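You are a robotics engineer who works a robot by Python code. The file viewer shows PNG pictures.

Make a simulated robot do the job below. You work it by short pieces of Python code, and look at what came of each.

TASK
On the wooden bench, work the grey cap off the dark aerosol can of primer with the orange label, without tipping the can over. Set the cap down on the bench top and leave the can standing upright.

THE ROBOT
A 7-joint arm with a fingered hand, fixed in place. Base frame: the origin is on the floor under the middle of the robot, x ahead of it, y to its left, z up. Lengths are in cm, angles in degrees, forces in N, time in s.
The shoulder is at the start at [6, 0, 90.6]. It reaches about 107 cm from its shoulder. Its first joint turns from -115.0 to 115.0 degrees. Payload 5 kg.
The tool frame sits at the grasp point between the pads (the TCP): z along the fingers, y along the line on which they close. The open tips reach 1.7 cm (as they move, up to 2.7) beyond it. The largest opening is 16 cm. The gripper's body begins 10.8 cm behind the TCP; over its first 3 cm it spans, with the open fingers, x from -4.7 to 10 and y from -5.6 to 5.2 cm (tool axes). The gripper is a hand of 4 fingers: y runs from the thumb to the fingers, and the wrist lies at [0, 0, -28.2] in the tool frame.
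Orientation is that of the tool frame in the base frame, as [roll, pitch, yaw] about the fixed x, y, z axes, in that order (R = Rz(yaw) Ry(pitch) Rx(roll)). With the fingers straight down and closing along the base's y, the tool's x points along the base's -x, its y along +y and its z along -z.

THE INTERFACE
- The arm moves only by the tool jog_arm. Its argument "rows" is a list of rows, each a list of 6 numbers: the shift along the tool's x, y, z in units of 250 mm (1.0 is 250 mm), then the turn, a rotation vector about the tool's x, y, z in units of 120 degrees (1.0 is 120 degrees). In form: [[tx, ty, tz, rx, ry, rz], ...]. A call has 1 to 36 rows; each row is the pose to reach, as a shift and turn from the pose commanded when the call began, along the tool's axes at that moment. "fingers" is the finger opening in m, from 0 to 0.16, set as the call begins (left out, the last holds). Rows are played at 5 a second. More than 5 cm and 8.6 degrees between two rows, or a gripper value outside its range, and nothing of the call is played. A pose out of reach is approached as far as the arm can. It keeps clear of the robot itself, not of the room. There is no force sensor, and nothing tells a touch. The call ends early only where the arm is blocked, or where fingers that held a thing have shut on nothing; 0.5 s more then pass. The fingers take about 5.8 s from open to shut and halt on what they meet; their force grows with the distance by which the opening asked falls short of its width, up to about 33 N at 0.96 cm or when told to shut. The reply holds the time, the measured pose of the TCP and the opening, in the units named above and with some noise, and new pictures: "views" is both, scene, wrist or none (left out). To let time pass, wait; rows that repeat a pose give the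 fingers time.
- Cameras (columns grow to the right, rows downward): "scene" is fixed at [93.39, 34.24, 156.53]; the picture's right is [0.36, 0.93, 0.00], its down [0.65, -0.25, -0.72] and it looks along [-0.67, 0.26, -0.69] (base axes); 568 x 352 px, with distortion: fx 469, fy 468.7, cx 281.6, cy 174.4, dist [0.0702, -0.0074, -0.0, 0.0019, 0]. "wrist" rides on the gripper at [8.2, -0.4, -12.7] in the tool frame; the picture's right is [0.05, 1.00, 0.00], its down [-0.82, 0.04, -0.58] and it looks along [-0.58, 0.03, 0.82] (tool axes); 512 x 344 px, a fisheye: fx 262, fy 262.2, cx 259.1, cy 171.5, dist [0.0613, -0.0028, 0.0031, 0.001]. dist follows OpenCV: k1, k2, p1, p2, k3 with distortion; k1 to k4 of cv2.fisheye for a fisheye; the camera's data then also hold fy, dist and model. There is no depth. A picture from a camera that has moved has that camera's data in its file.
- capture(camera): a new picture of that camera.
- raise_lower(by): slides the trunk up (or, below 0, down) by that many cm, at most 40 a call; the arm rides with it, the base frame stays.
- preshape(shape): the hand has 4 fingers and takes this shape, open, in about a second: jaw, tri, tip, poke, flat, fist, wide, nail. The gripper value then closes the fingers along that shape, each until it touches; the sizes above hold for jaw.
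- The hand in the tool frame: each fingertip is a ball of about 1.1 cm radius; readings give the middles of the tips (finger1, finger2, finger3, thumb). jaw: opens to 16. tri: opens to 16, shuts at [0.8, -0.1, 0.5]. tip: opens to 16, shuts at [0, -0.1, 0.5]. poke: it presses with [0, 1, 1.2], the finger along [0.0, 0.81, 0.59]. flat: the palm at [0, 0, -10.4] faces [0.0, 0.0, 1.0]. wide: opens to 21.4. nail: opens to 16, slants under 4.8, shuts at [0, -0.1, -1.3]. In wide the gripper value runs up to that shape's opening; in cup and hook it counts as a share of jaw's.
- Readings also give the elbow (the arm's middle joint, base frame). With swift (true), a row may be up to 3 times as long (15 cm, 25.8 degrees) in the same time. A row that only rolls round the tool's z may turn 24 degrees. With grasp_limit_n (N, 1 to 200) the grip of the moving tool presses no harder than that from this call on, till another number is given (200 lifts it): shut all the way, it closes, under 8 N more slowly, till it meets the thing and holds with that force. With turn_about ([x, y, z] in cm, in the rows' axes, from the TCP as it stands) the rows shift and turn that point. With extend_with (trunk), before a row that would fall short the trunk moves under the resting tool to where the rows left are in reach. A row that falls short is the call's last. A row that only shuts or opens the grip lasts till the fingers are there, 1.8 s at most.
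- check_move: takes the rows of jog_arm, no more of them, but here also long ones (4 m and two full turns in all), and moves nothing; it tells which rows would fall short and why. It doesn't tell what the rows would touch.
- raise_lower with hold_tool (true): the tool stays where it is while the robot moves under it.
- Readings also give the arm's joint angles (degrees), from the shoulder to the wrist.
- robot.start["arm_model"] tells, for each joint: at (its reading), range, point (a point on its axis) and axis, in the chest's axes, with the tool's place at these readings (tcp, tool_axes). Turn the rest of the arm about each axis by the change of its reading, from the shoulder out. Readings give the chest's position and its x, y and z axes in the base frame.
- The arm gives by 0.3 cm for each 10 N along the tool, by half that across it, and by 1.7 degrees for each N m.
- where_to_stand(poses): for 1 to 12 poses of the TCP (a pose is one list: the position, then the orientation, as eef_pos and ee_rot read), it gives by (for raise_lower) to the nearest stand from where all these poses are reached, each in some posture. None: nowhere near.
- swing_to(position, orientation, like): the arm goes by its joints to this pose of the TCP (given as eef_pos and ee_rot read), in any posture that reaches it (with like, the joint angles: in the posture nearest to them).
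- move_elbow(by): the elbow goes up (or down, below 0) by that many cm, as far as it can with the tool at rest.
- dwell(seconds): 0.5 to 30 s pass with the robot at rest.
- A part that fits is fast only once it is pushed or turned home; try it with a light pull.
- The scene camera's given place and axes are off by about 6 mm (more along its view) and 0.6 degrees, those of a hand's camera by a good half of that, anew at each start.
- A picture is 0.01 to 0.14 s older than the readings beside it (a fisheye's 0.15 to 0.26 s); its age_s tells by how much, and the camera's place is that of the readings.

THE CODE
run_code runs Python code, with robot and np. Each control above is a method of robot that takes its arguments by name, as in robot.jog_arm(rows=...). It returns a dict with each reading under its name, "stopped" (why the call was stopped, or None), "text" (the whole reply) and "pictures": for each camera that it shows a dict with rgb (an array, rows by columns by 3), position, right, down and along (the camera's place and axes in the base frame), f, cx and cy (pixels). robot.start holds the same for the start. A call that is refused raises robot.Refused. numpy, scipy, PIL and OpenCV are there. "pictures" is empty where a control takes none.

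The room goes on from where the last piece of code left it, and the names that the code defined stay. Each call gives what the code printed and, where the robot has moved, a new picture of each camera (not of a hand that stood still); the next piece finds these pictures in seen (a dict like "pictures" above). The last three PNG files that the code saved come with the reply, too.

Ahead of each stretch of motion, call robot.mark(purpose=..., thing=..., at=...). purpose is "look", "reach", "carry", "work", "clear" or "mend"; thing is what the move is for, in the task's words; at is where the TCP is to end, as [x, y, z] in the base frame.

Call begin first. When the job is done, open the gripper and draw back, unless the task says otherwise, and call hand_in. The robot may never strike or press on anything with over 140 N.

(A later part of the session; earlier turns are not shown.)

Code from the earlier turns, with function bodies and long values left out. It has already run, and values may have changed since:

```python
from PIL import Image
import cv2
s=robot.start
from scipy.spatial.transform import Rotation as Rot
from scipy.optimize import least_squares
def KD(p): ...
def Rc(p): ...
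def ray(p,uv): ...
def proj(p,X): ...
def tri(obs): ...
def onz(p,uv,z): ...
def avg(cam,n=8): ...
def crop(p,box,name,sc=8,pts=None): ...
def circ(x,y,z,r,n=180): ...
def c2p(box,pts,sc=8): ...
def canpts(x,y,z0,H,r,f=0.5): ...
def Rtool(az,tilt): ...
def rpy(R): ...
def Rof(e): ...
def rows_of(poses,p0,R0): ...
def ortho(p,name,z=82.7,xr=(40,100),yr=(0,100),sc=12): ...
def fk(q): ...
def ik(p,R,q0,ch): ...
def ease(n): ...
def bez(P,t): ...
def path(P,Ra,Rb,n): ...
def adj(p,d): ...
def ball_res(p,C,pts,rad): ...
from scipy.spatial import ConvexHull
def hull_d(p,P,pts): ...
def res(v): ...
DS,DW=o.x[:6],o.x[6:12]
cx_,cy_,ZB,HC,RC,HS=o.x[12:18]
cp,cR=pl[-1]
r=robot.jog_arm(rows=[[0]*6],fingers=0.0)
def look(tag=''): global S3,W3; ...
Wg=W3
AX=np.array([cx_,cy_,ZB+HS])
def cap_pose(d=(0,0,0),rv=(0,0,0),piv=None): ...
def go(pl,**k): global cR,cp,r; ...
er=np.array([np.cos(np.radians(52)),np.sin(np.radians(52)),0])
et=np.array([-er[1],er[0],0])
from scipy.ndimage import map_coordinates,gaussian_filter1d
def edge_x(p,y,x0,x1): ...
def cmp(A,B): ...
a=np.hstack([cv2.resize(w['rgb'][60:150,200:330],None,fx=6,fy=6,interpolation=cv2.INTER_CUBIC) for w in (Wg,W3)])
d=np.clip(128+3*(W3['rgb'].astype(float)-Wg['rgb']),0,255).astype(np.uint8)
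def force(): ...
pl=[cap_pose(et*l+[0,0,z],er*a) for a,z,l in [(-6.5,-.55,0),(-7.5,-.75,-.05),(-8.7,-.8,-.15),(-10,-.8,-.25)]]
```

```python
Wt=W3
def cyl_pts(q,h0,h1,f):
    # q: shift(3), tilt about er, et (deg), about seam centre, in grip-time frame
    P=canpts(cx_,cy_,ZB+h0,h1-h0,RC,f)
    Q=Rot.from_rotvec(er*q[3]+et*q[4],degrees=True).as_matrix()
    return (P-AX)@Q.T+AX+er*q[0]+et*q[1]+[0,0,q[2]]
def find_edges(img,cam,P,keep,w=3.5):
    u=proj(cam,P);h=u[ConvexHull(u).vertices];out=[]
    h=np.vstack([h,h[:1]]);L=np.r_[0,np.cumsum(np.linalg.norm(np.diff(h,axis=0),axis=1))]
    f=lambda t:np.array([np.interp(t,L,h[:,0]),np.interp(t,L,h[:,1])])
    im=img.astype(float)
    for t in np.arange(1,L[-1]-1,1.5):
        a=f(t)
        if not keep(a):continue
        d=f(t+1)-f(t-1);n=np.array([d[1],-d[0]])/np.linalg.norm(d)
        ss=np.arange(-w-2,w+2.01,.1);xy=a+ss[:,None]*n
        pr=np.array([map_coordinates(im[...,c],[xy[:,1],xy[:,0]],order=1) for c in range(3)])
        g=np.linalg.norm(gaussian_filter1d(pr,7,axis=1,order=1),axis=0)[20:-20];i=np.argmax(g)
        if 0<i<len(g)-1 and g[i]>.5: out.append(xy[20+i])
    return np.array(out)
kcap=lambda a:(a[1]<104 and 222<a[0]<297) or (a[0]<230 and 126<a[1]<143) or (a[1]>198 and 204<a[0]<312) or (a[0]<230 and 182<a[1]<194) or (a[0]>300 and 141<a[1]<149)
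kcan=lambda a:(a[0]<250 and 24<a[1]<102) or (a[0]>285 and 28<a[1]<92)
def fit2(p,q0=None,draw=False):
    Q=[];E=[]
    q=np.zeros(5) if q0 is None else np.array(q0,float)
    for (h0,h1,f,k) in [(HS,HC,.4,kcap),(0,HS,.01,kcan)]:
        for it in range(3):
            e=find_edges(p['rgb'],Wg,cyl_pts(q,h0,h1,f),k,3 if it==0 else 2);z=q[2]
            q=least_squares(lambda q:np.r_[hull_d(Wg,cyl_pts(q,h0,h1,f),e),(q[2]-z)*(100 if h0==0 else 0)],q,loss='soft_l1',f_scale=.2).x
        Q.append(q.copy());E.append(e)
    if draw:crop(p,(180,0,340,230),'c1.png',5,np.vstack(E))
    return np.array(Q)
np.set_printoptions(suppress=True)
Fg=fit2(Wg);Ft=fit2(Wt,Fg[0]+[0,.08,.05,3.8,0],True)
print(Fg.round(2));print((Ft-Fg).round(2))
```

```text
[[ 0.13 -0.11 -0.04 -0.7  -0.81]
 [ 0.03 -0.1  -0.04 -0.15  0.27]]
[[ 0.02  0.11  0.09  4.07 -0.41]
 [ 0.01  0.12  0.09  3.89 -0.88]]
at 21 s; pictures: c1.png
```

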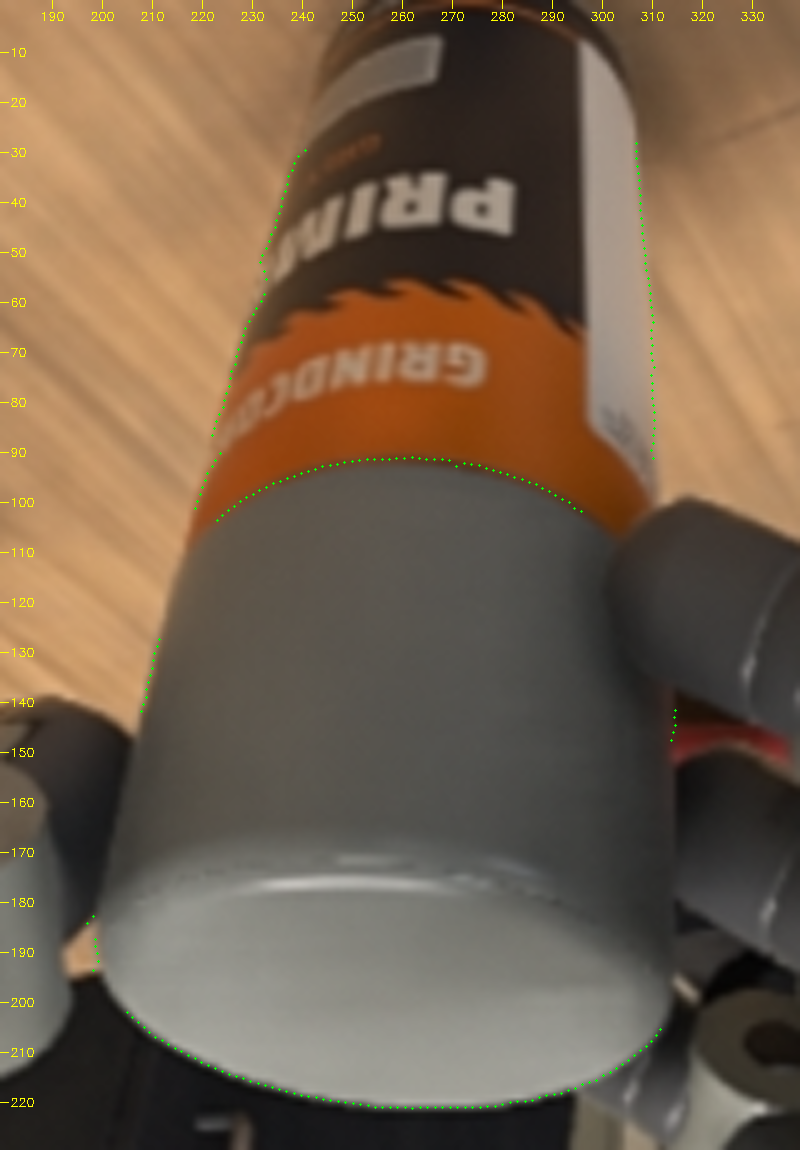

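```python
pl=[cap_pose(et*l+[0,0,z],er*a) for a,z,l in [(-10.7,-.95,-.35),(-11.8,-1.1,-.5),(-13,-1.15,-.65),(-14,-1.15,-.8)]]
robot.mark(purpose='work',thing='grey cap of the primer can',at=[float(v) for v in pl[-1][0]])
go(pl);look();force()
for a in (5,6.5,8):
    print((fit2(W3,Fg[0]+[0,.03*a,.15,a,0])-Fg).round(2))
```

```text
clock: 22.6
eef_pos: [56.44, 65.11, 100.44]
ee_rot: [-167.5, 25.0, -122.8]
width: 5.32
shape: jaw
fingertips: [[2.99, 3.02, 0.47], [0.0, 3.81, 0.59], [-3.0, 2.71, 0.52], [-0.02, -4.38, 0.45]]
joint angles: [-50.7, 52.3, 11.0, 61.5, -43.6, 52.1, -85.2]
elbow: [26.21, 26.29, 136.92]
joints allow a turn about the tool's z of: [310.0, -90.0]
trunk travel left (down, up): [-77.5, 21.5]
chest position: [-0.02, 0.03, 116.61]
chest axes: [[1.0, -0.0001, 0.0011], [0.0001, 1.0, 0.0007], [-0.0011, -0.0007, 1.0]]
aim [56.92 64.88 99.36] [-164.6   24.1 -121.8]
load in can weights: down-on-hand -1.48 -3.19 side 3.92 0.76
[[ 0.02  0.11  0.18  5.46 -0.2 ]
 [ 0.02  0.11  0.18  5.35 -0.62]]
[[ 0.02  0.11  0.18  5.47 -0.21]
 [ 0.02  0.11  0.18  5.34 -0.59]]
[[ 0.02  0.11  0.18  5.49 -0.21]
 [ 0.02  0.11  0.18  5.34 -0.56]]
at 23 s; pictures: scene, wrist, c1.png, c2.png
```

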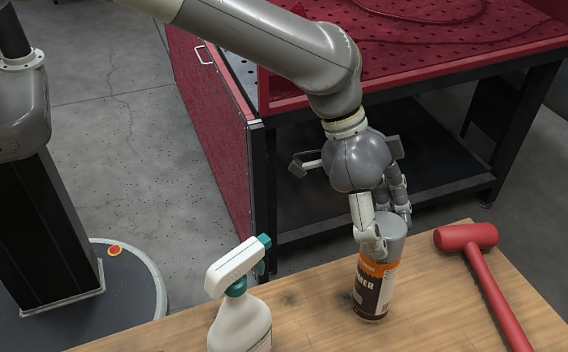

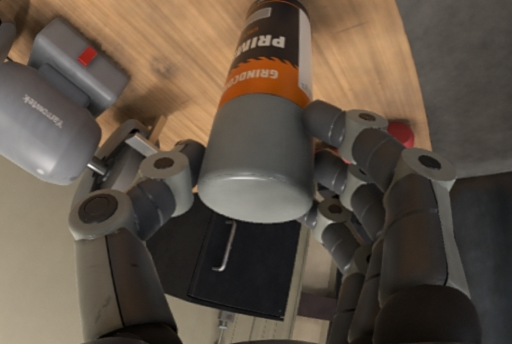

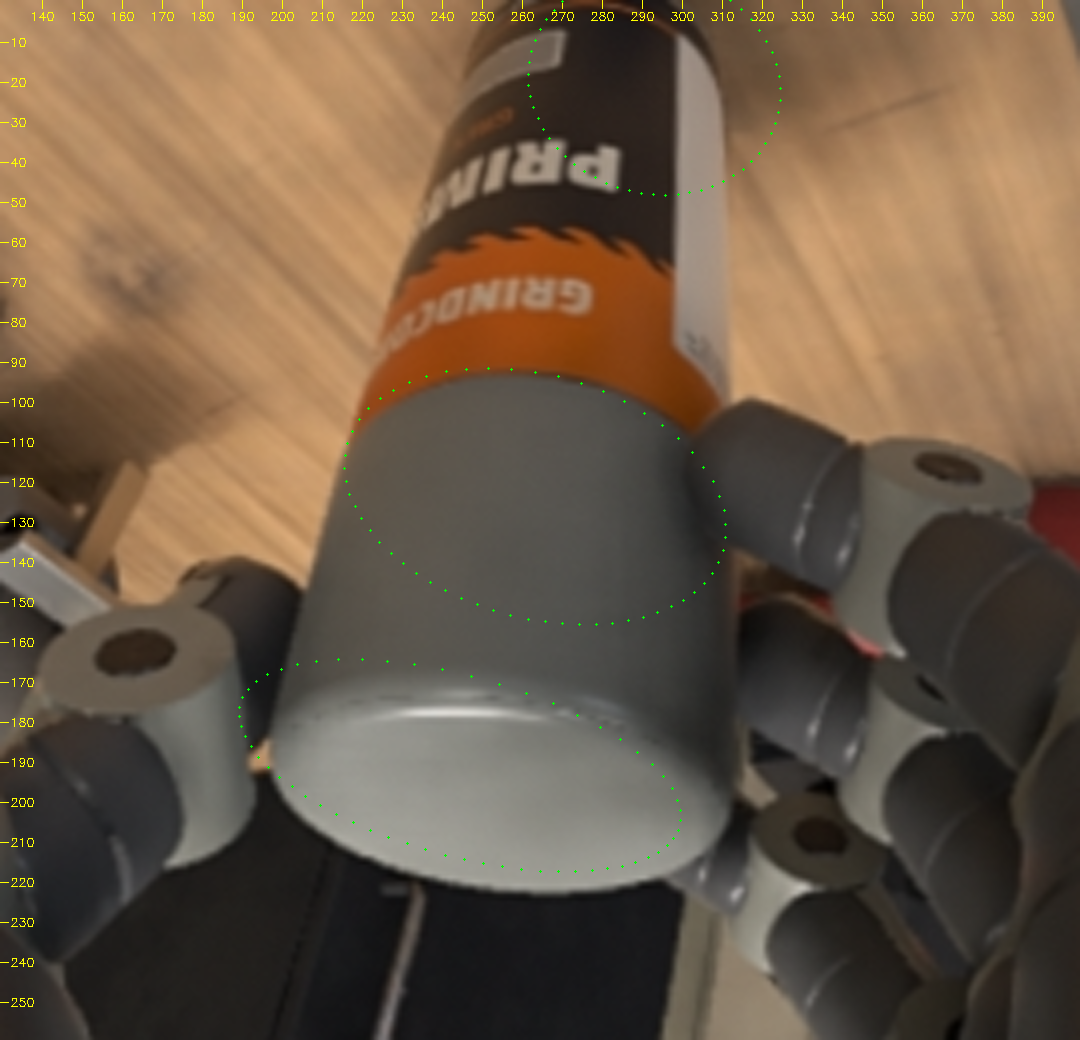

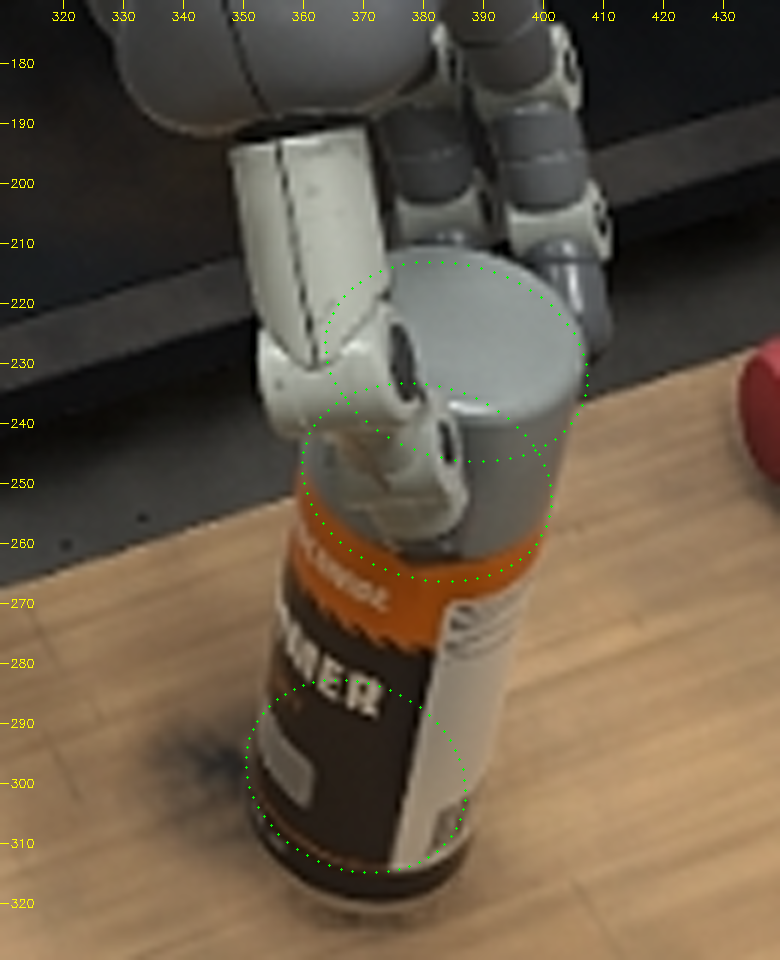

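```python
def cap_pose2(d,a,tw,b=0):
    Q=Rot.from_rotvec([0,0,tw],degrees=True)*Rot.from_rotvec(er*a+et*b,degrees=True)
    return cap_pose(d,Q.as_rotvec(degrees=True))
pl=[cap_pose2(et*l+[0,0,z],a,tw) for a,z,l,tw in [(-12,-1.05,-.9,0),(-9,-.95,-1.05,0),(-6,-.9,-1.2,0),(-3,-.9,-1.35,0),(-1,-.9,-1.4,0),(-1,-.9,-1.4,4),(-1,-.9,-1.4,9),(-1,-.9,-1.4,14),(-1,-.9,-1.4,18)]]
robot.mark(purpose='work',thing='grey cap of the primer can',at=[float(v) for v in pl[-1][0]])
go(pl);look();force()
for a in (0,1.5):
    print((fit2(W3,Fg[0]+[0,.03*a,.15,a,0])-Fg).round(2))
```

```text
clock: 24.7
eef_pos: [57.72, 63.89, 100.24]
ee_rot: [-178.9, 25.1, -109.5]
width: 5.26
shape: jaw
fingertips: [[3.07, 3.05, 0.55], [-0.03, 4.01, 0.64], [-2.97, 2.78, 0.6], [0.01, -4.04, 0.41]]
joint angles: [-33.9, 55.3, 28.8, 60.1, -34.4, 52.9, -116.4]
elbow: [33.09, 20.4, 135.53]
joints allow a turn about the tool's z of: [330.0, -60.0]
trunk travel left (down, up): [-77.5, 21.5]
chest position: [0.01, 0.04, 116.61]
chest axes: [[1.0, 0.0001, 0.0007], [-0.0001, 1.0, 0.0006], [-0.0007, -0.0006, 1.0]]
aim [57.99 63.99 99.74] [-178.9   24.8 -109.7]
load in can weights: down-on-hand -0.93 -2.45 side 3.56 0.19
[[-0.03  0.07  0.14  1.7   0.9 ]
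 [ 0.01  0.06  0.14  1.58  0.92]]
[[-0.04  0.08  0.14  1.72  0.98]
 [ 0.    0.07  0.14  1.57  0.9 ]]
at 25 s; pictures: scene, wrist, c1.png, c2.png
```

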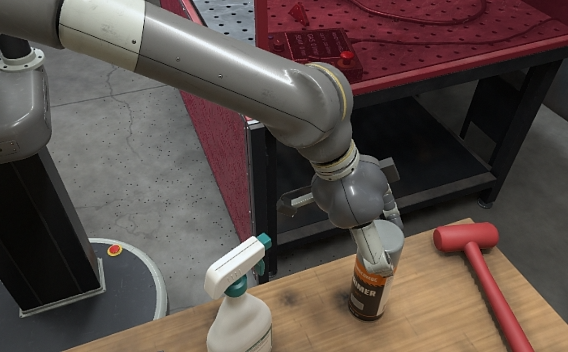

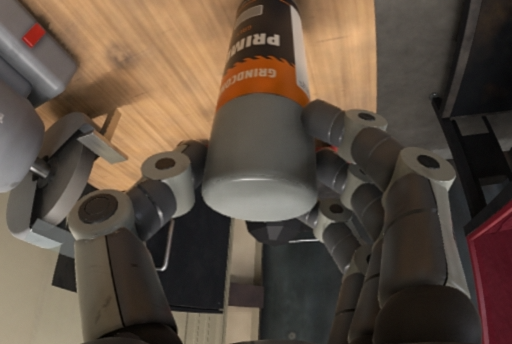

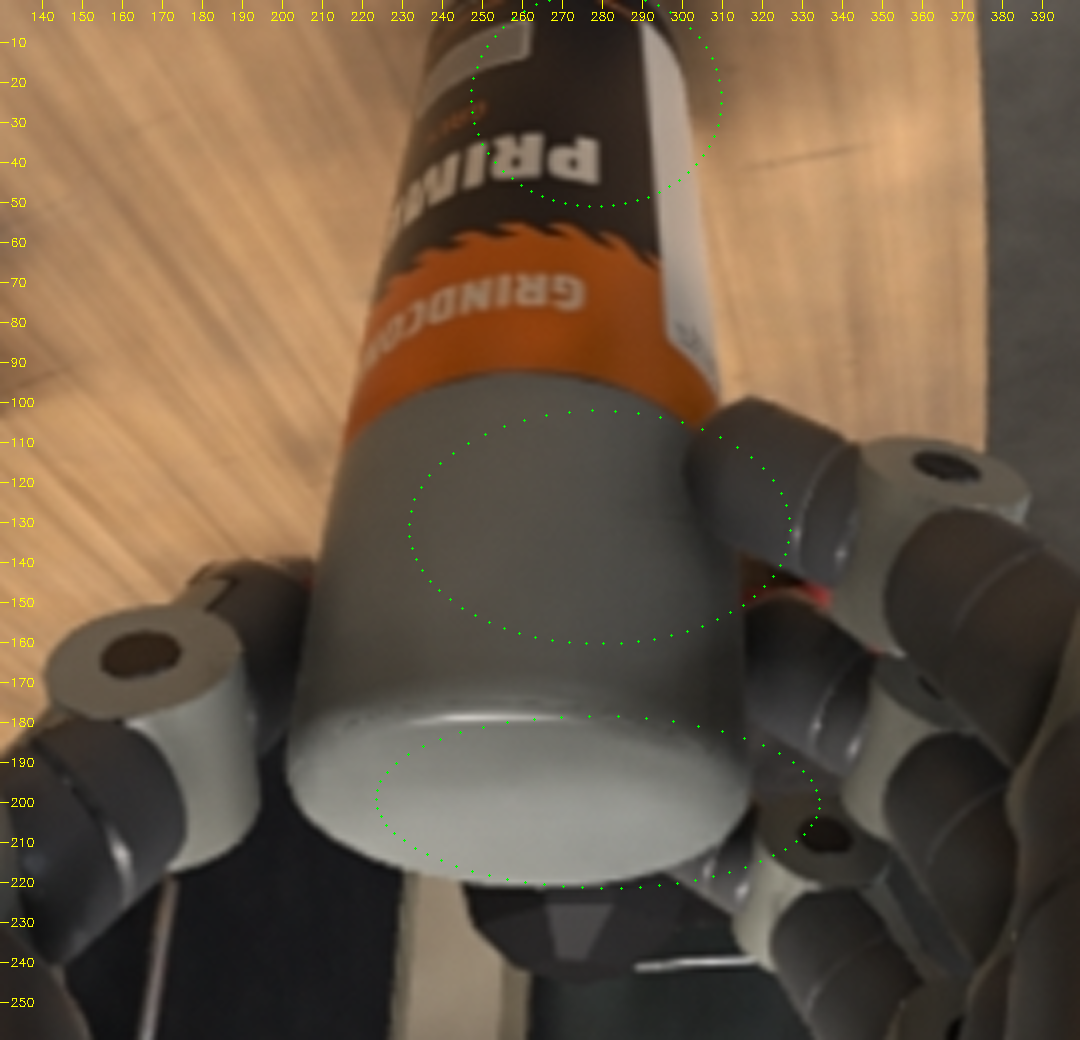

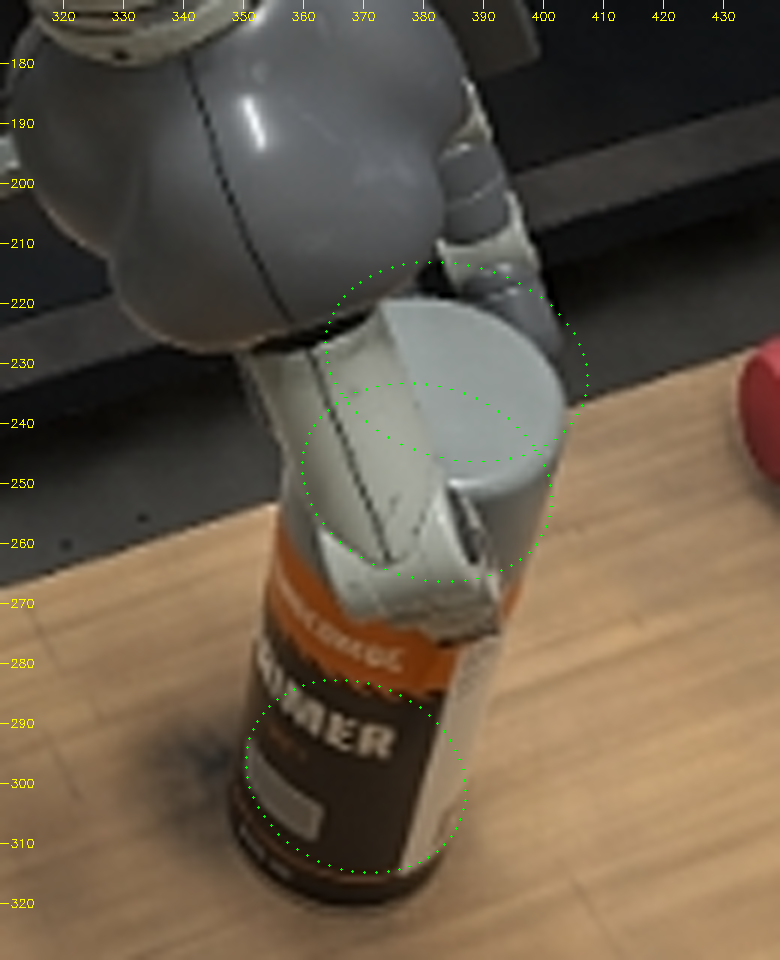

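```python
pl=[cap_pose2(et*l+[0,0,z],a,tw) for a,z,l,tw in [(-1,-.8,-1.4,14),(-1,-.6,-1.35,10),(-1,-.35,-1.3,6),(-1,-.1,-1.3,3),(-1,.15,-1.3,1),(-1,.4,-1.3,0)]]
robot.mark(purpose='work',thing='grey cap of the primer can',at=[float(v) for v in pl[-1][0]])
go(pl);look();force()
print((fit2(W3,Fg[0]+[0,.03,.15,1,0])-Fg).round(2))
```

```text
clock: 26.3
eef_pos: [57.99, 63.99, 100.71]
ee_rot: [-179.0, 24.8, -127.4]
width: 5.26
shape: jaw
fingertips: [[3.08, 3.02, 0.63], [-0.03, 4.01, 0.64], [-2.97, 2.78, 0.6], [0.01, -4.04, 0.41]]
joint angles: [-41.1, 52.4, 19.6, 61.3, -35.8, 51.7, -93.4]
elbow: [30.0, 22.81, 137.24]
joints allow a turn about the tool's z of: [310.0, -90.0]
trunk travel left (down, up): [-77.5, 21.5]
chest position: [0.0, 0.13, 116.38]
chest axes: [[1.0, 0.0001, -0.0003], [-0.0001, 1.0, -0.0004], [0.0003, 0.0004, 1.0]]
aim [ 57.88  64.13 101.04] [-178.9   24.8 -127.7]
load in can weights: down-on-hand 0.42 0.74 side 4.88 -0.2
[[ 0.02  0.07  0.1   1.47 -0.34]
 [-0.    0.07  0.1   1.51 -1.08]]
at 26 s; pictures: scene, wrist, c1.png, c2.png
```

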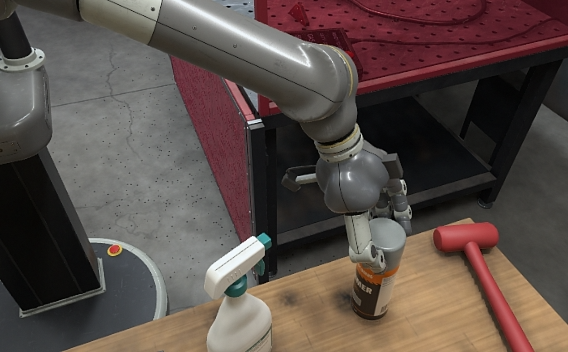

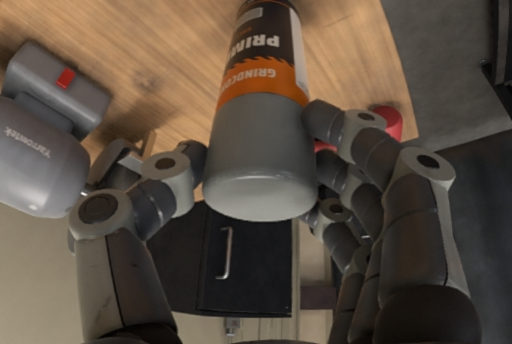

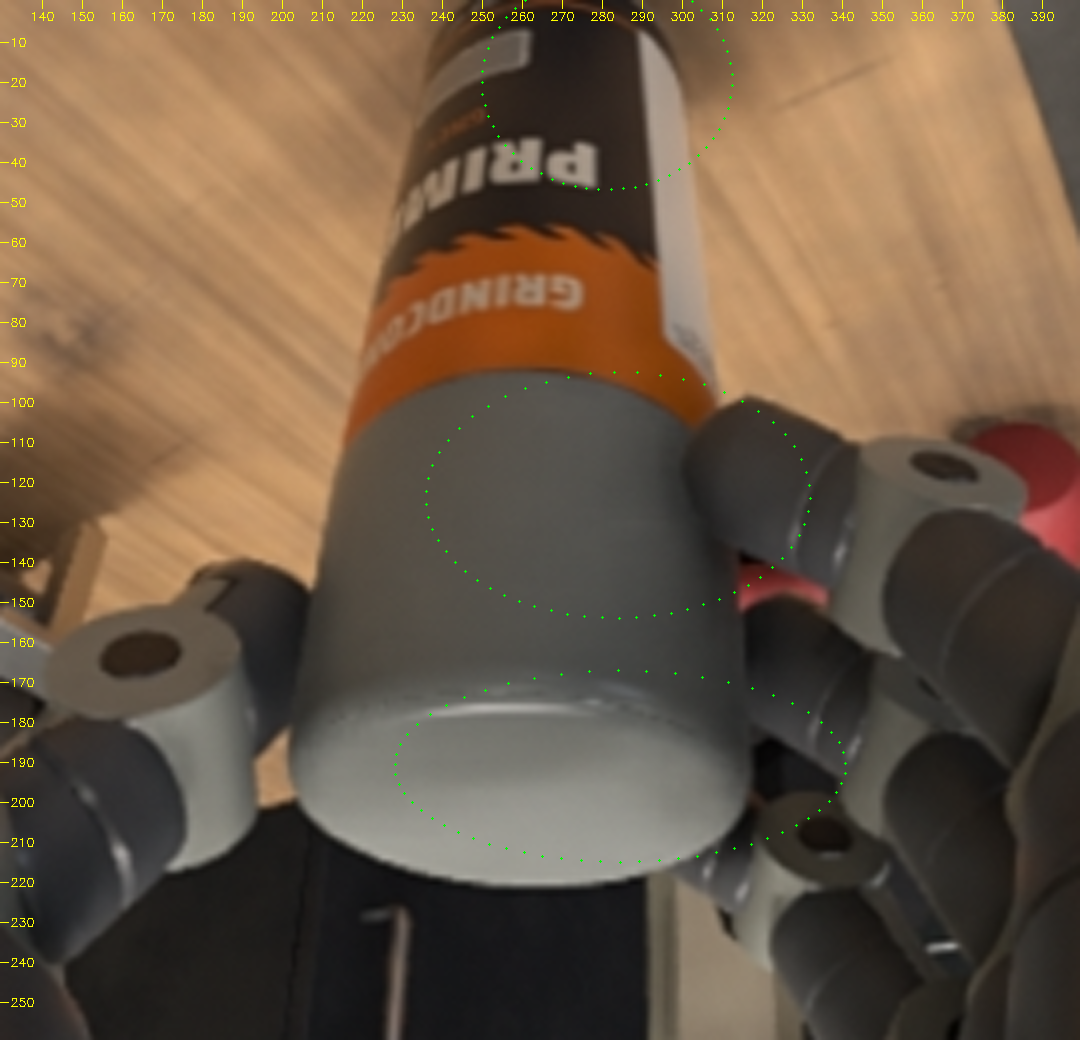

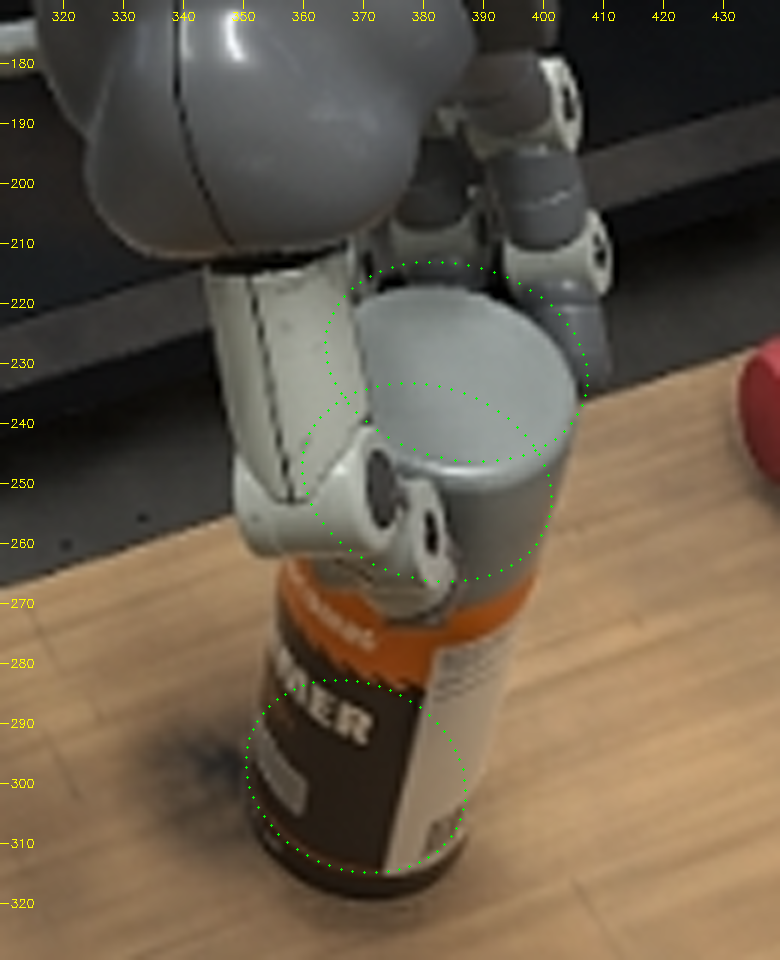

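```python
Wh=W3
go([cap_pose2(et*-1.3+[0,0,z],-1,0) for z in (.45,.5,.55,.6)],fingers=0.0,grasp_limit_n=7);look();force()
print((fit2(W3,Fg[0]+[0,.03,.05,1,0])-Fg).round(2))
```

```text
clock: 27.6
eef_pos: [57.93, 64.0, 100.98]
ee_rot: [-178.9, 24.9, -127.2]
width: 5.32
shape: jaw
fingertips: [[3.03, 3.07, 0.63], [-0.03, 4.01, 0.64], [-2.97, 2.78, 0.6], [-0.04, -4.24, 0.52]]
joint angles: [-41.1, 52.4, 19.6, 61.1, -35.8, 52.0, -93.6]
elbow: [29.95, 22.68, 136.93]
joints allow a turn about the tool's z of: [310.0, -90.0]
trunk travel left (down, up): [-77.5, 21.5]
chest position: [0.0, 0.15, 116.38]
chest axes: [[1.0, 0.0, -0.0003], [0.0, 1.0, -0.0006], [0.0003, 0.0006, 1.0]]
aim [ 57.88  64.13 101.24] [-178.9   24.8 -127.7]
load in can weights: down-on-hand 0.75 1.09 side 5.13 0.08
[[ 0.07  0.01  0.    2.45 -0.42]
 [ 0.01  0.02  0.    2.39 -1.38]]
at 28 s; pictures: scene, wrist, c1.png, c2.png
```

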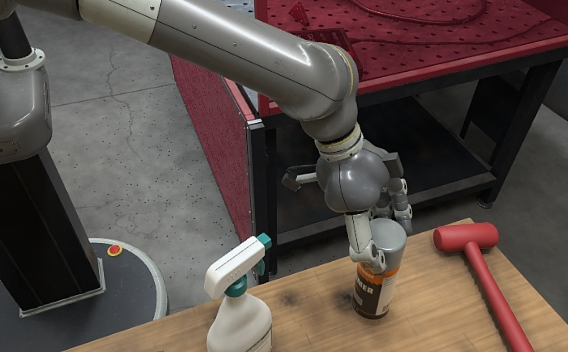

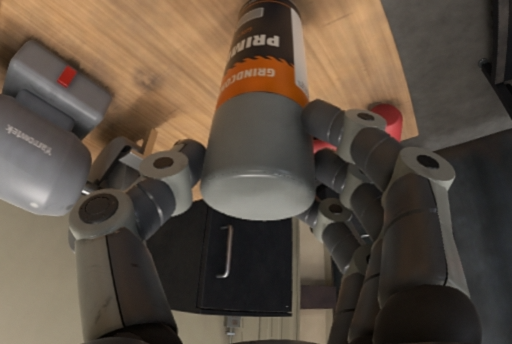

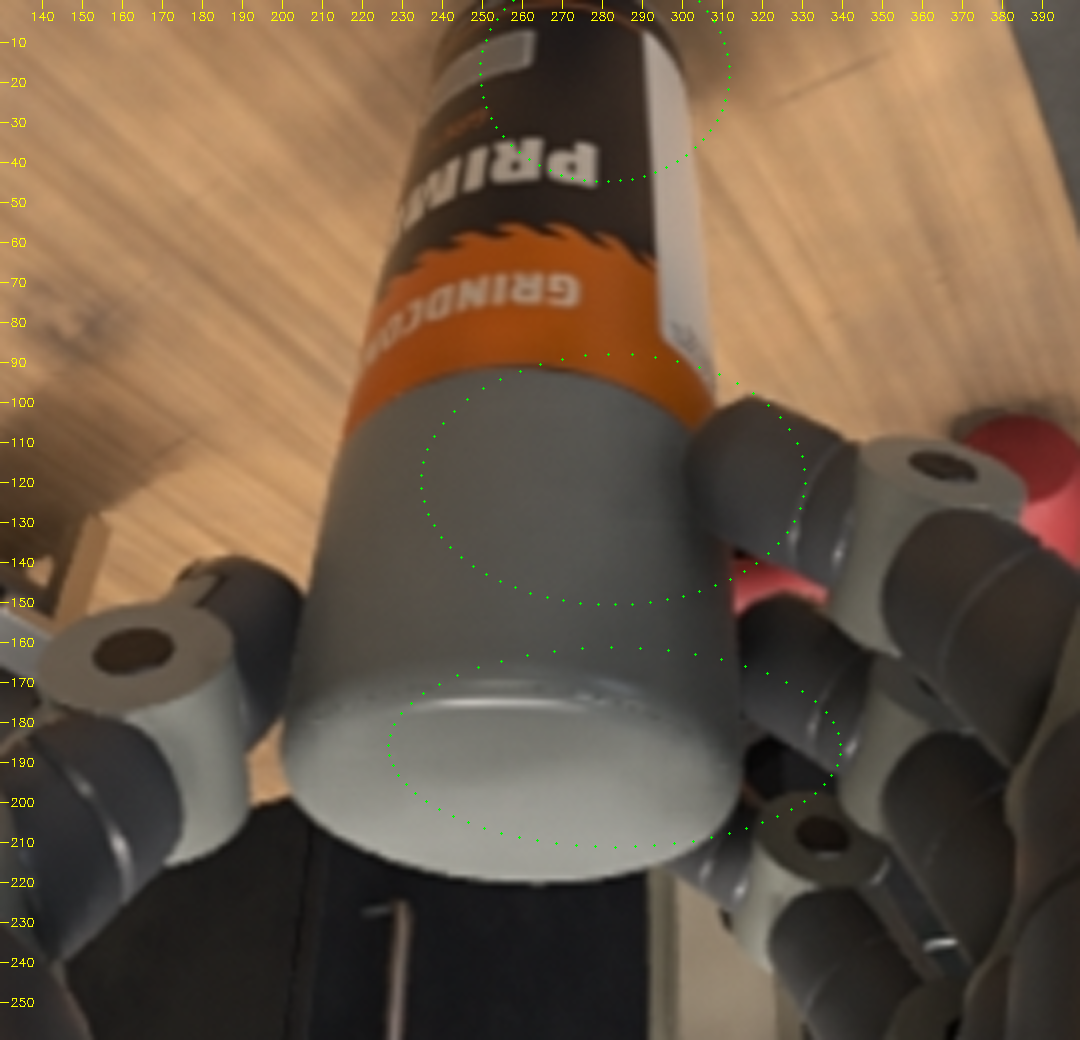

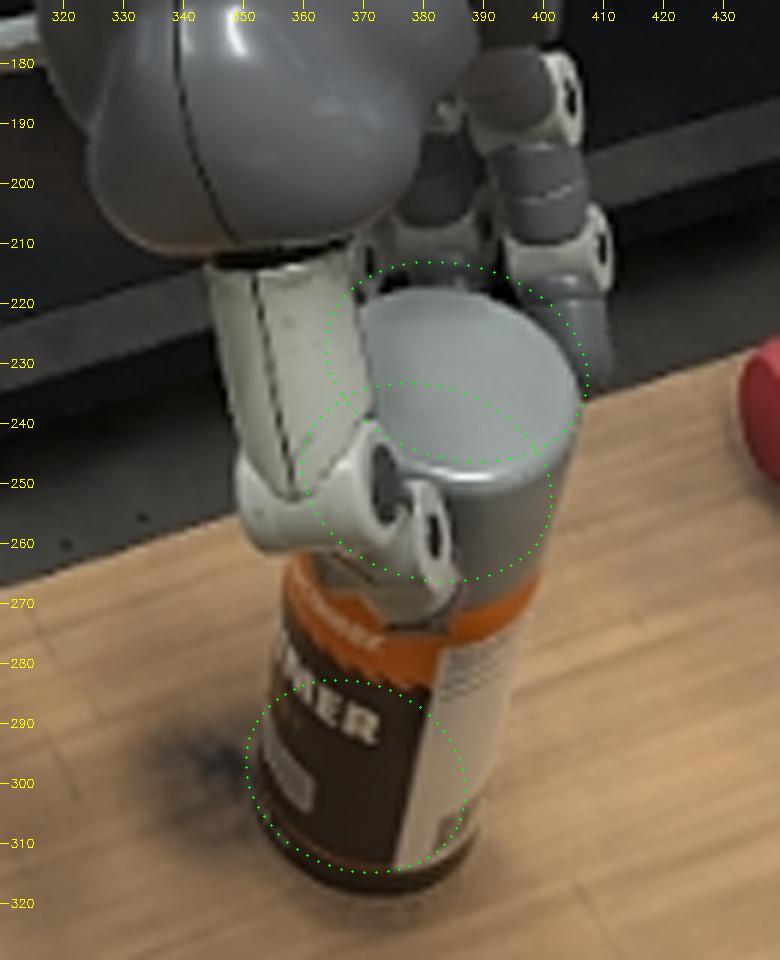

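```python
pl=[cap_pose2(et*-1.25+[0,0,z],a,0) for z,a in ((.35,-1.6),(.15,-2),(0.0,-2.1))]
robot.mark(purpose='work',thing='primer can',at=[float(v) for v in pl[-1][0]])
go(pl)
r=robot.preshape(shape='tri');print(r['text'])
look();force()
```

```text
clock: 28.5
eef_pos: [57.79, 63.99, 100.51]
ee_rot: [-177.6, 24.9, -127.2]
width: 5.33
shape: jaw
fingertips: [[3.03, 3.07, 0.63], [-0.02, 4.07, 0.56], [-2.97, 2.78, 0.6], [0.03, -4.34, 0.5]]
joint angles: [-42.1, 52.5, 18.5, 61.5, -36.6, 51.2, -91.9]
elbow: [29.62, 23.13, 137.36]
joints allow a turn about the tool's z of: [310.0, -90.0]
trunk travel left (down, up): [-77.5, 21.5]
chest position: [-0.03, 0.15, 116.39]
chest axes: [[1.0, 0.0001, -0.0001], [-0.0001, 1.0, -0.0006], [0.0001, 0.0006, 1.0]]
aim [ 57.79  64.2  100.63] [-177.7   24.8 -127.2]
clock: 29.4
eef_pos: [57.72, 64.03, 100.28]
ee_rot: [-177.5, 25.0, -127.2]
width: 15.98
shape: tri
fingertips: [[2.99, 8.8, 0.65], [0.02, 8.89, 0.64], [-3.0, 11.55, -0.77], [-0.01, -8.82, 0.63]]
joint angles: [-42.1, 52.5, 18.4, 61.7, -36.7, 51.0, -91.8]
elbow: [29.44, 23.05, 137.12]
trunk travel left (down, up): [-77.5, 21.5]
chest position: [-0.03, 0.1, 116.39]
chest axes: [[1.0, -0.0001, 0.0], [0.0001, 1.0, -0.0002], [0.0, 0.0002, 1.0]]
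load in can weights: down-on-hand -0.46 -0.04 side 4.98 0.05
at 29 s; pictures: scene, wrist, c1.png, c2.png
```

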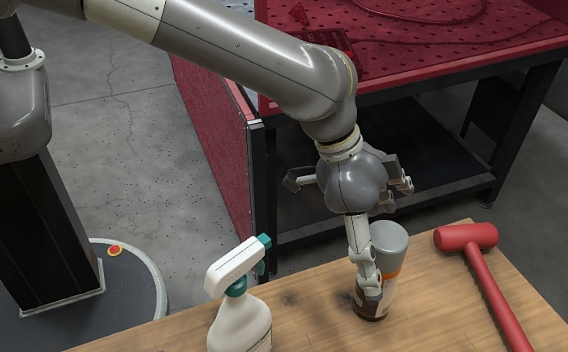

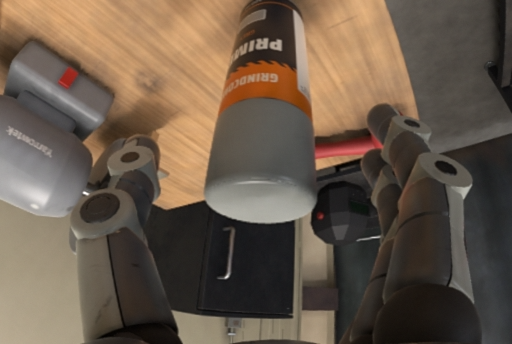

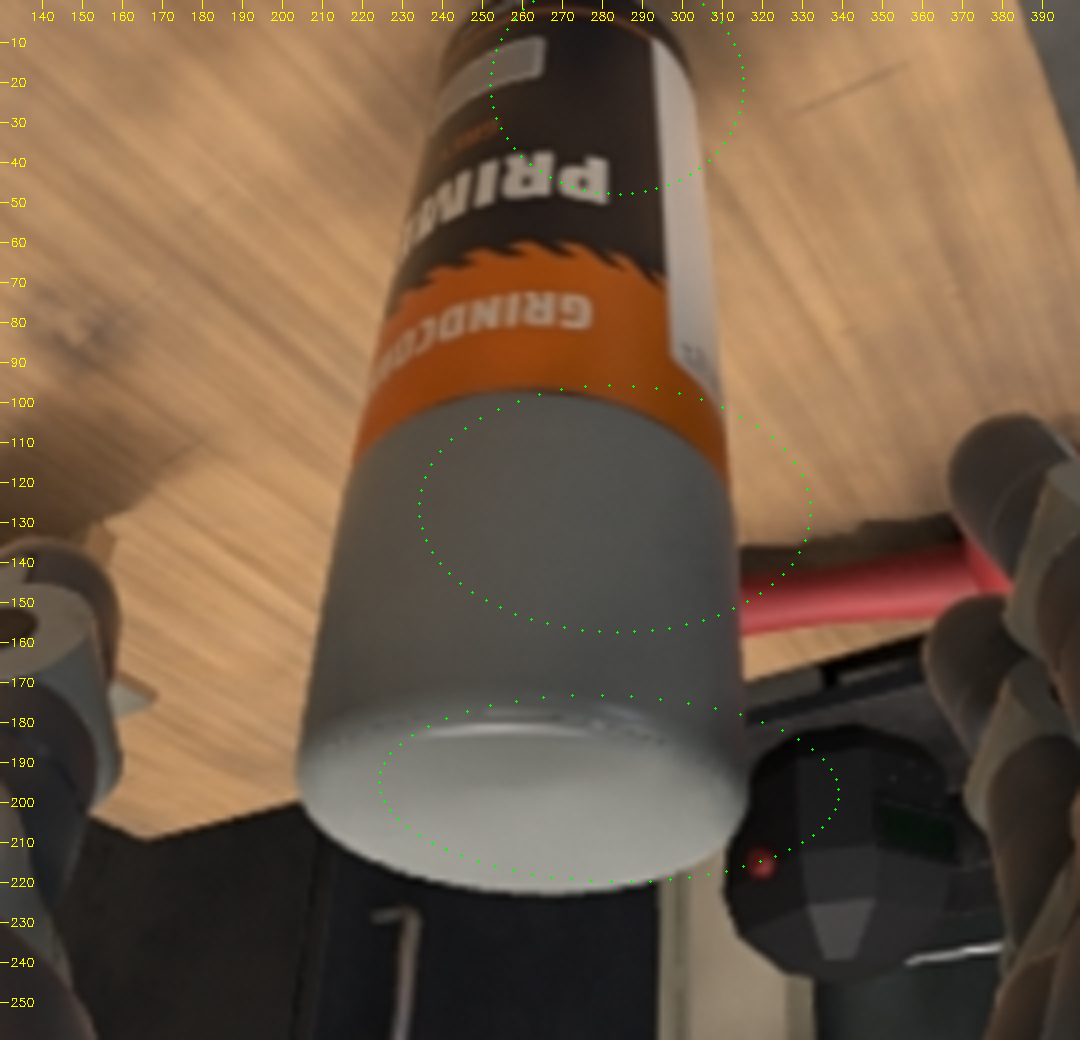

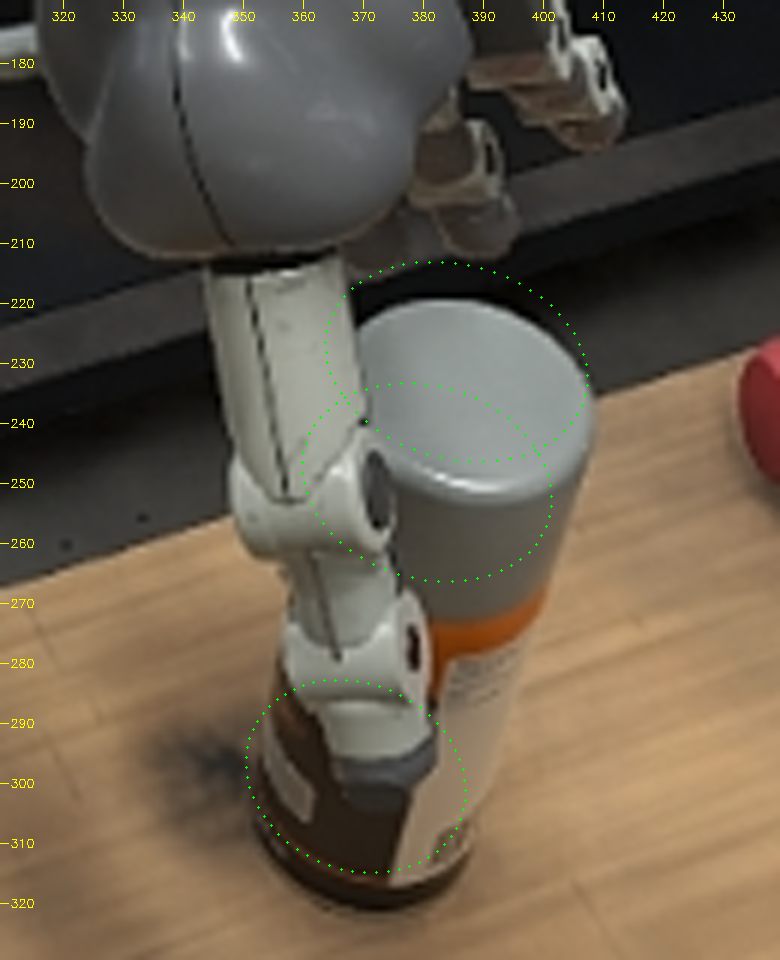

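```python
w0=s['pictures']['wrist'];R00=Rof(s['ee_rot'])
MR=R00.T@Rc(w0);Mp=R00.T@(w0['position']-np.array(s['eef_pos']))
def toolpose(w):
    R=Rot.from_matrix(Rc(w)@MR.T).as_matrix();return w['position']-R@Mp,R
def cylP(c,rv,h0,h1,f):
    return canpts(0,0,h0-HS,h1-h0,RC,f)@Rot.from_rotvec([rv[0],rv[1],0],degrees=True).as_matrix().T+c
Wraw=avg('wrist',10);W4=adj(Wraw,DW);S4=adj(avg('scene',4),DS)
tp,tR=toolpose(Wraw);print(tp,rpy(tR))
c=np.array([58.4,64.2,ZB+HS])
for it in range(3):
    e1=find_edges(W4['rgb'],W4,cylP(c,[0,0],HS,HC,.4),lambda a:True,4 if it==0 else 2)
    e2=find_edges(W4['rgb'],W4,cylP(c,[0,0],0,HS,.01),lambda a:62<a[1]<110 or 18<a[1]<40,4 if it==0 else 2)
    o=least_squares(lambda c:np.r_[hull_d(W4,cylP(c,[0,0],HS,HC,.4),e1),hull_d(W4,cylP(c,[0,0],0,HS,.01),e2)],c,loss='soft_l1',f_scale=.3);c=o.x
print('wrist',c,o.fun.std())
c2=c.copy()
for it in range(3):
    e3=find_edges(S4['rgb'],S4,cylP(c2,[0,0],0,HC,.4),lambda a:a[0]>372 or a[1]>300,2)
    o=least_squares(lambda v:hull_d(S4,cylP(np.r_[v,ZB+HS],[0,0],0,HC,.4),e3),c2[:2],loss='soft_l1',f_scale=.3);c2=np.r_[o.x,ZB+HS]
print('scene',c2,o.fun.std())
crop(W4,(180,0,340,230),'c1.png',5,proj(W4,np.vstack([circ(c[0],c[1],c[2]+h,RC,60) for h in (-HS,0,HC-HS-.3)])))
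tg=np.array([[2.95, 3.07, 0.61], [0.04, 4.09, 0.6], [-2.99, 2.88, 0.64], [-0.06, -4.03, 0.34]])
def ballpts(cam,C,rad=1.1):
    v=C-cam['position'];v/=np.linalg.norm(v);a=np.cross(v,[0,0,1.]);a/=np.linalg.norm(a);b=np.cross(v,a)
    t=np.linspace(0,6.283,40);return C+rad*(np.outer(np.cos(t),a)+np.outer(np.sin(t),b))
crop(Wg,(160,80,350,230),'c2.png',6,proj(W4,np.vstack([ballpts(W4,tp+tR@t) for t in tg])))
```

```text
[ 57.93343505  64.09700099 100.4372088 ] [np.float64(-177.6239918232811), np.float64(24.91844511256694), np.float64(-127.04518460246823)]
wrist [58.21567523 64.35107117 97.50929628] 0.448458483661246
scene [58.29231403 64.48111044 97.44853336] 0.5510836049847684
at 29 s; pictures: c1.png, c2.png
```

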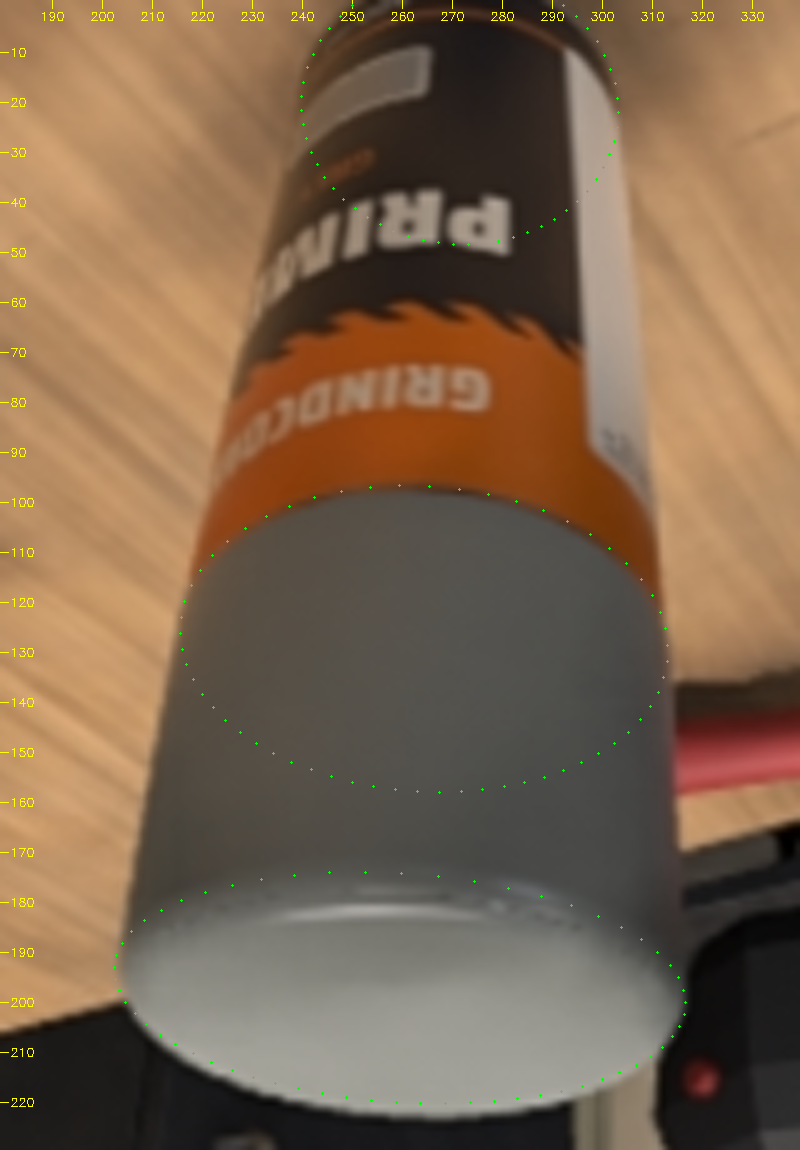

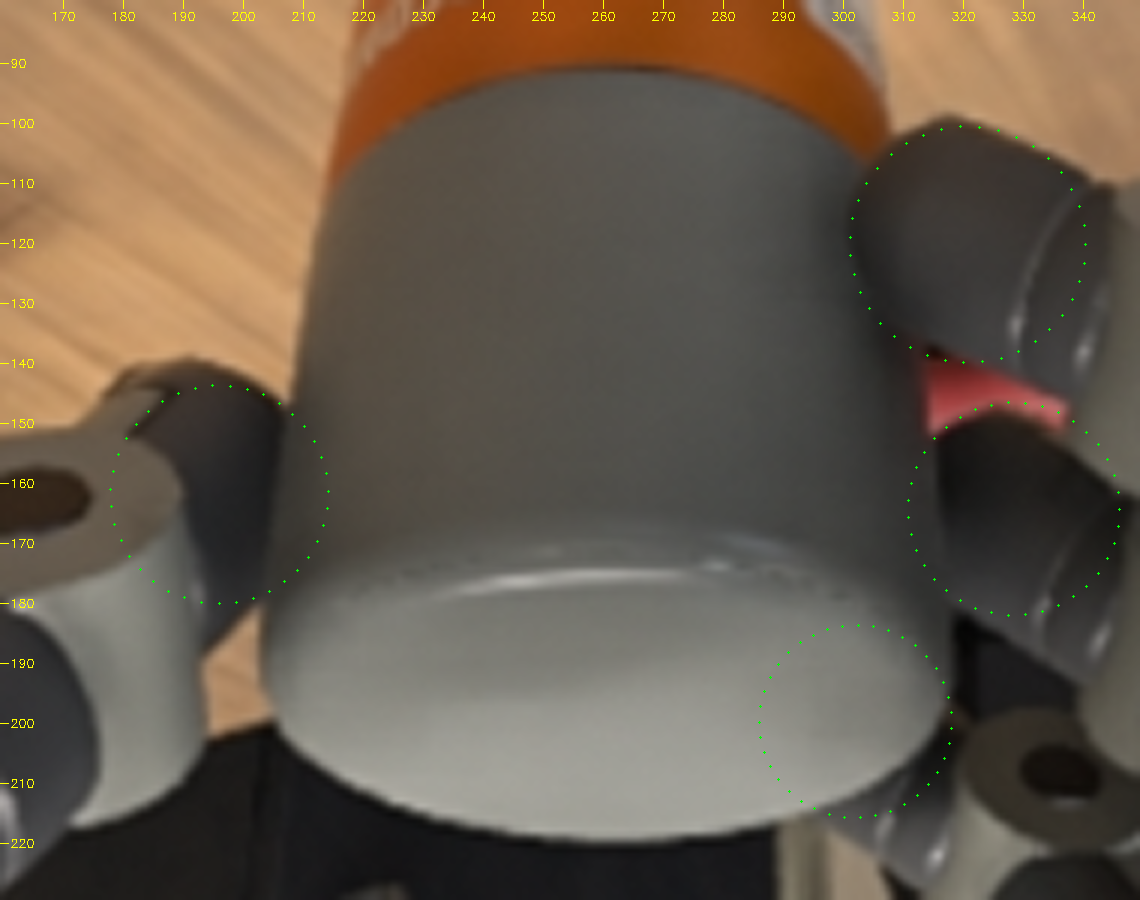

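```python
cp=tp.copy()
CC=c.copy()
R2=Rtool(52,23)
def grip_pos(R,C,xh,dh):
    f2=R@np.array([0,-0.05,.6]);mid=R@np.array([1.5,0,.6])
    p=C+er*xh-f2;p[2]=C[2]+dh-mid[2];return p
G2=grip_pos(R2,CC,0.73,-0.03)
print(G2,robot.check_move(rows=rows_of([(G2,R2)],cp,cR))['text'])
robot.mark(purpose='reach',thing='grey cap of the primer can',at=[float(v) for v in G2])
go(path([cp,G2],cR,R2,12),fingers=0.074,grasp_limit_n=200)
def fitcan(c,w=4,rv=(0,0),free=False):
    global W4,tp,tR
    Wraw=avg('wrist',5);W4=adj(Wraw,DW);tp,tR=toolpose(Wraw)
    v=np.r_[c,rv]
    for it in range(3):
        e1=find_edges(W4['rgb'],W4,cylP(v[:3],v[3:],HS,HC,.4),lambda a:True,w if it==0 else 2)
        e2=find_edges(W4['rgb'],W4,cylP(v[:3],v[3:],0,HS,.01),lambda a:66<a[1]<100 or 14<a[1]<40,w if it==0 else 2)
        o=least_squares(lambda v:np.r_[hull_d(W4,cylP(v[:3],v[3:],HS,HC,.4),e1),hull_d(W4,cylP(v[:3],v[3:],0,HS,.01),e2),(v[3:]-rv)*(.01 if free else 100)],v,loss='cauchy',f_scale=.4);v=o.x
    Q=Rot.from_rotvec([v[3],v[4],0],degrees=True).as_matrix()
    T=(tp+np.array(r['fingertips'])@tR.T-v[:3])@Q
    print('can',v.round(2),'rms',o.fun.std().round(2),'tips height over seam',T[:,2].round(2),'radius',np.hypot(T[:,0],T[:,1]).round(2),'along er',(T@er).round(2))
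    crop(W4,(150,0,380,260),'c1.png',4,proj(W4,np.vstack([circ(0,0,h,RC,60) for h in (-HS,0,HC-HS-.3)])@Q.T+v[:3]))
    return v
v=fitcan(CC,5)
```

```text
[58.48137271 64.7723619  98.61769589] every row is in reach
fingertips at the last pose, as now bent (base frame): [[49.9, 68.2, 96.8], [51.5, 70.5, 98.0], [50.7, 73.8, 100.5], [65.4, 59.6, 98.1]]
clock: 32.3
eef_pos: [58.42, 64.94, 98.58]
ee_rot: [-179.9, 23.0, -127.6]
width: 7.38
shape: tri
fingertips: [[3.0, 4.73, 0.67], [-0.02, 4.77, 0.59], [-3.0, 12.56, -1.47], [0.03, -4.97, 0.4]]
joint angles: [-41.7, 57.2, 19.9, 55.3, -35.9, 55.1, -96.2]
elbow: [30.77, 23.73, 134.28]
joints allow a turn about the tool's z of: [310.0, -80.0]
trunk travel left (down, up): [-77.5, 21.5]
chest position: [-0.04, 0.12, 116.38]
chest axes: [[1.0, 0.0, 0.0], [0.0, 1.0, -0.0004], [0.0, 0.0004, 1.0]]
aim [58.48 64.77 98.62] [ 180.   23. -128.]
can [58.11 64.46 97.29 -0.   -0.  ] rms 0.55 tips height over seam [-0.55  0.7   3.74  0.87] radius [ 5.15  4.87 12.9   4.98] along er [-1.98  0.77  2.67  0.71]
at 32 s; pictures: scene, wrist, c1.png
```

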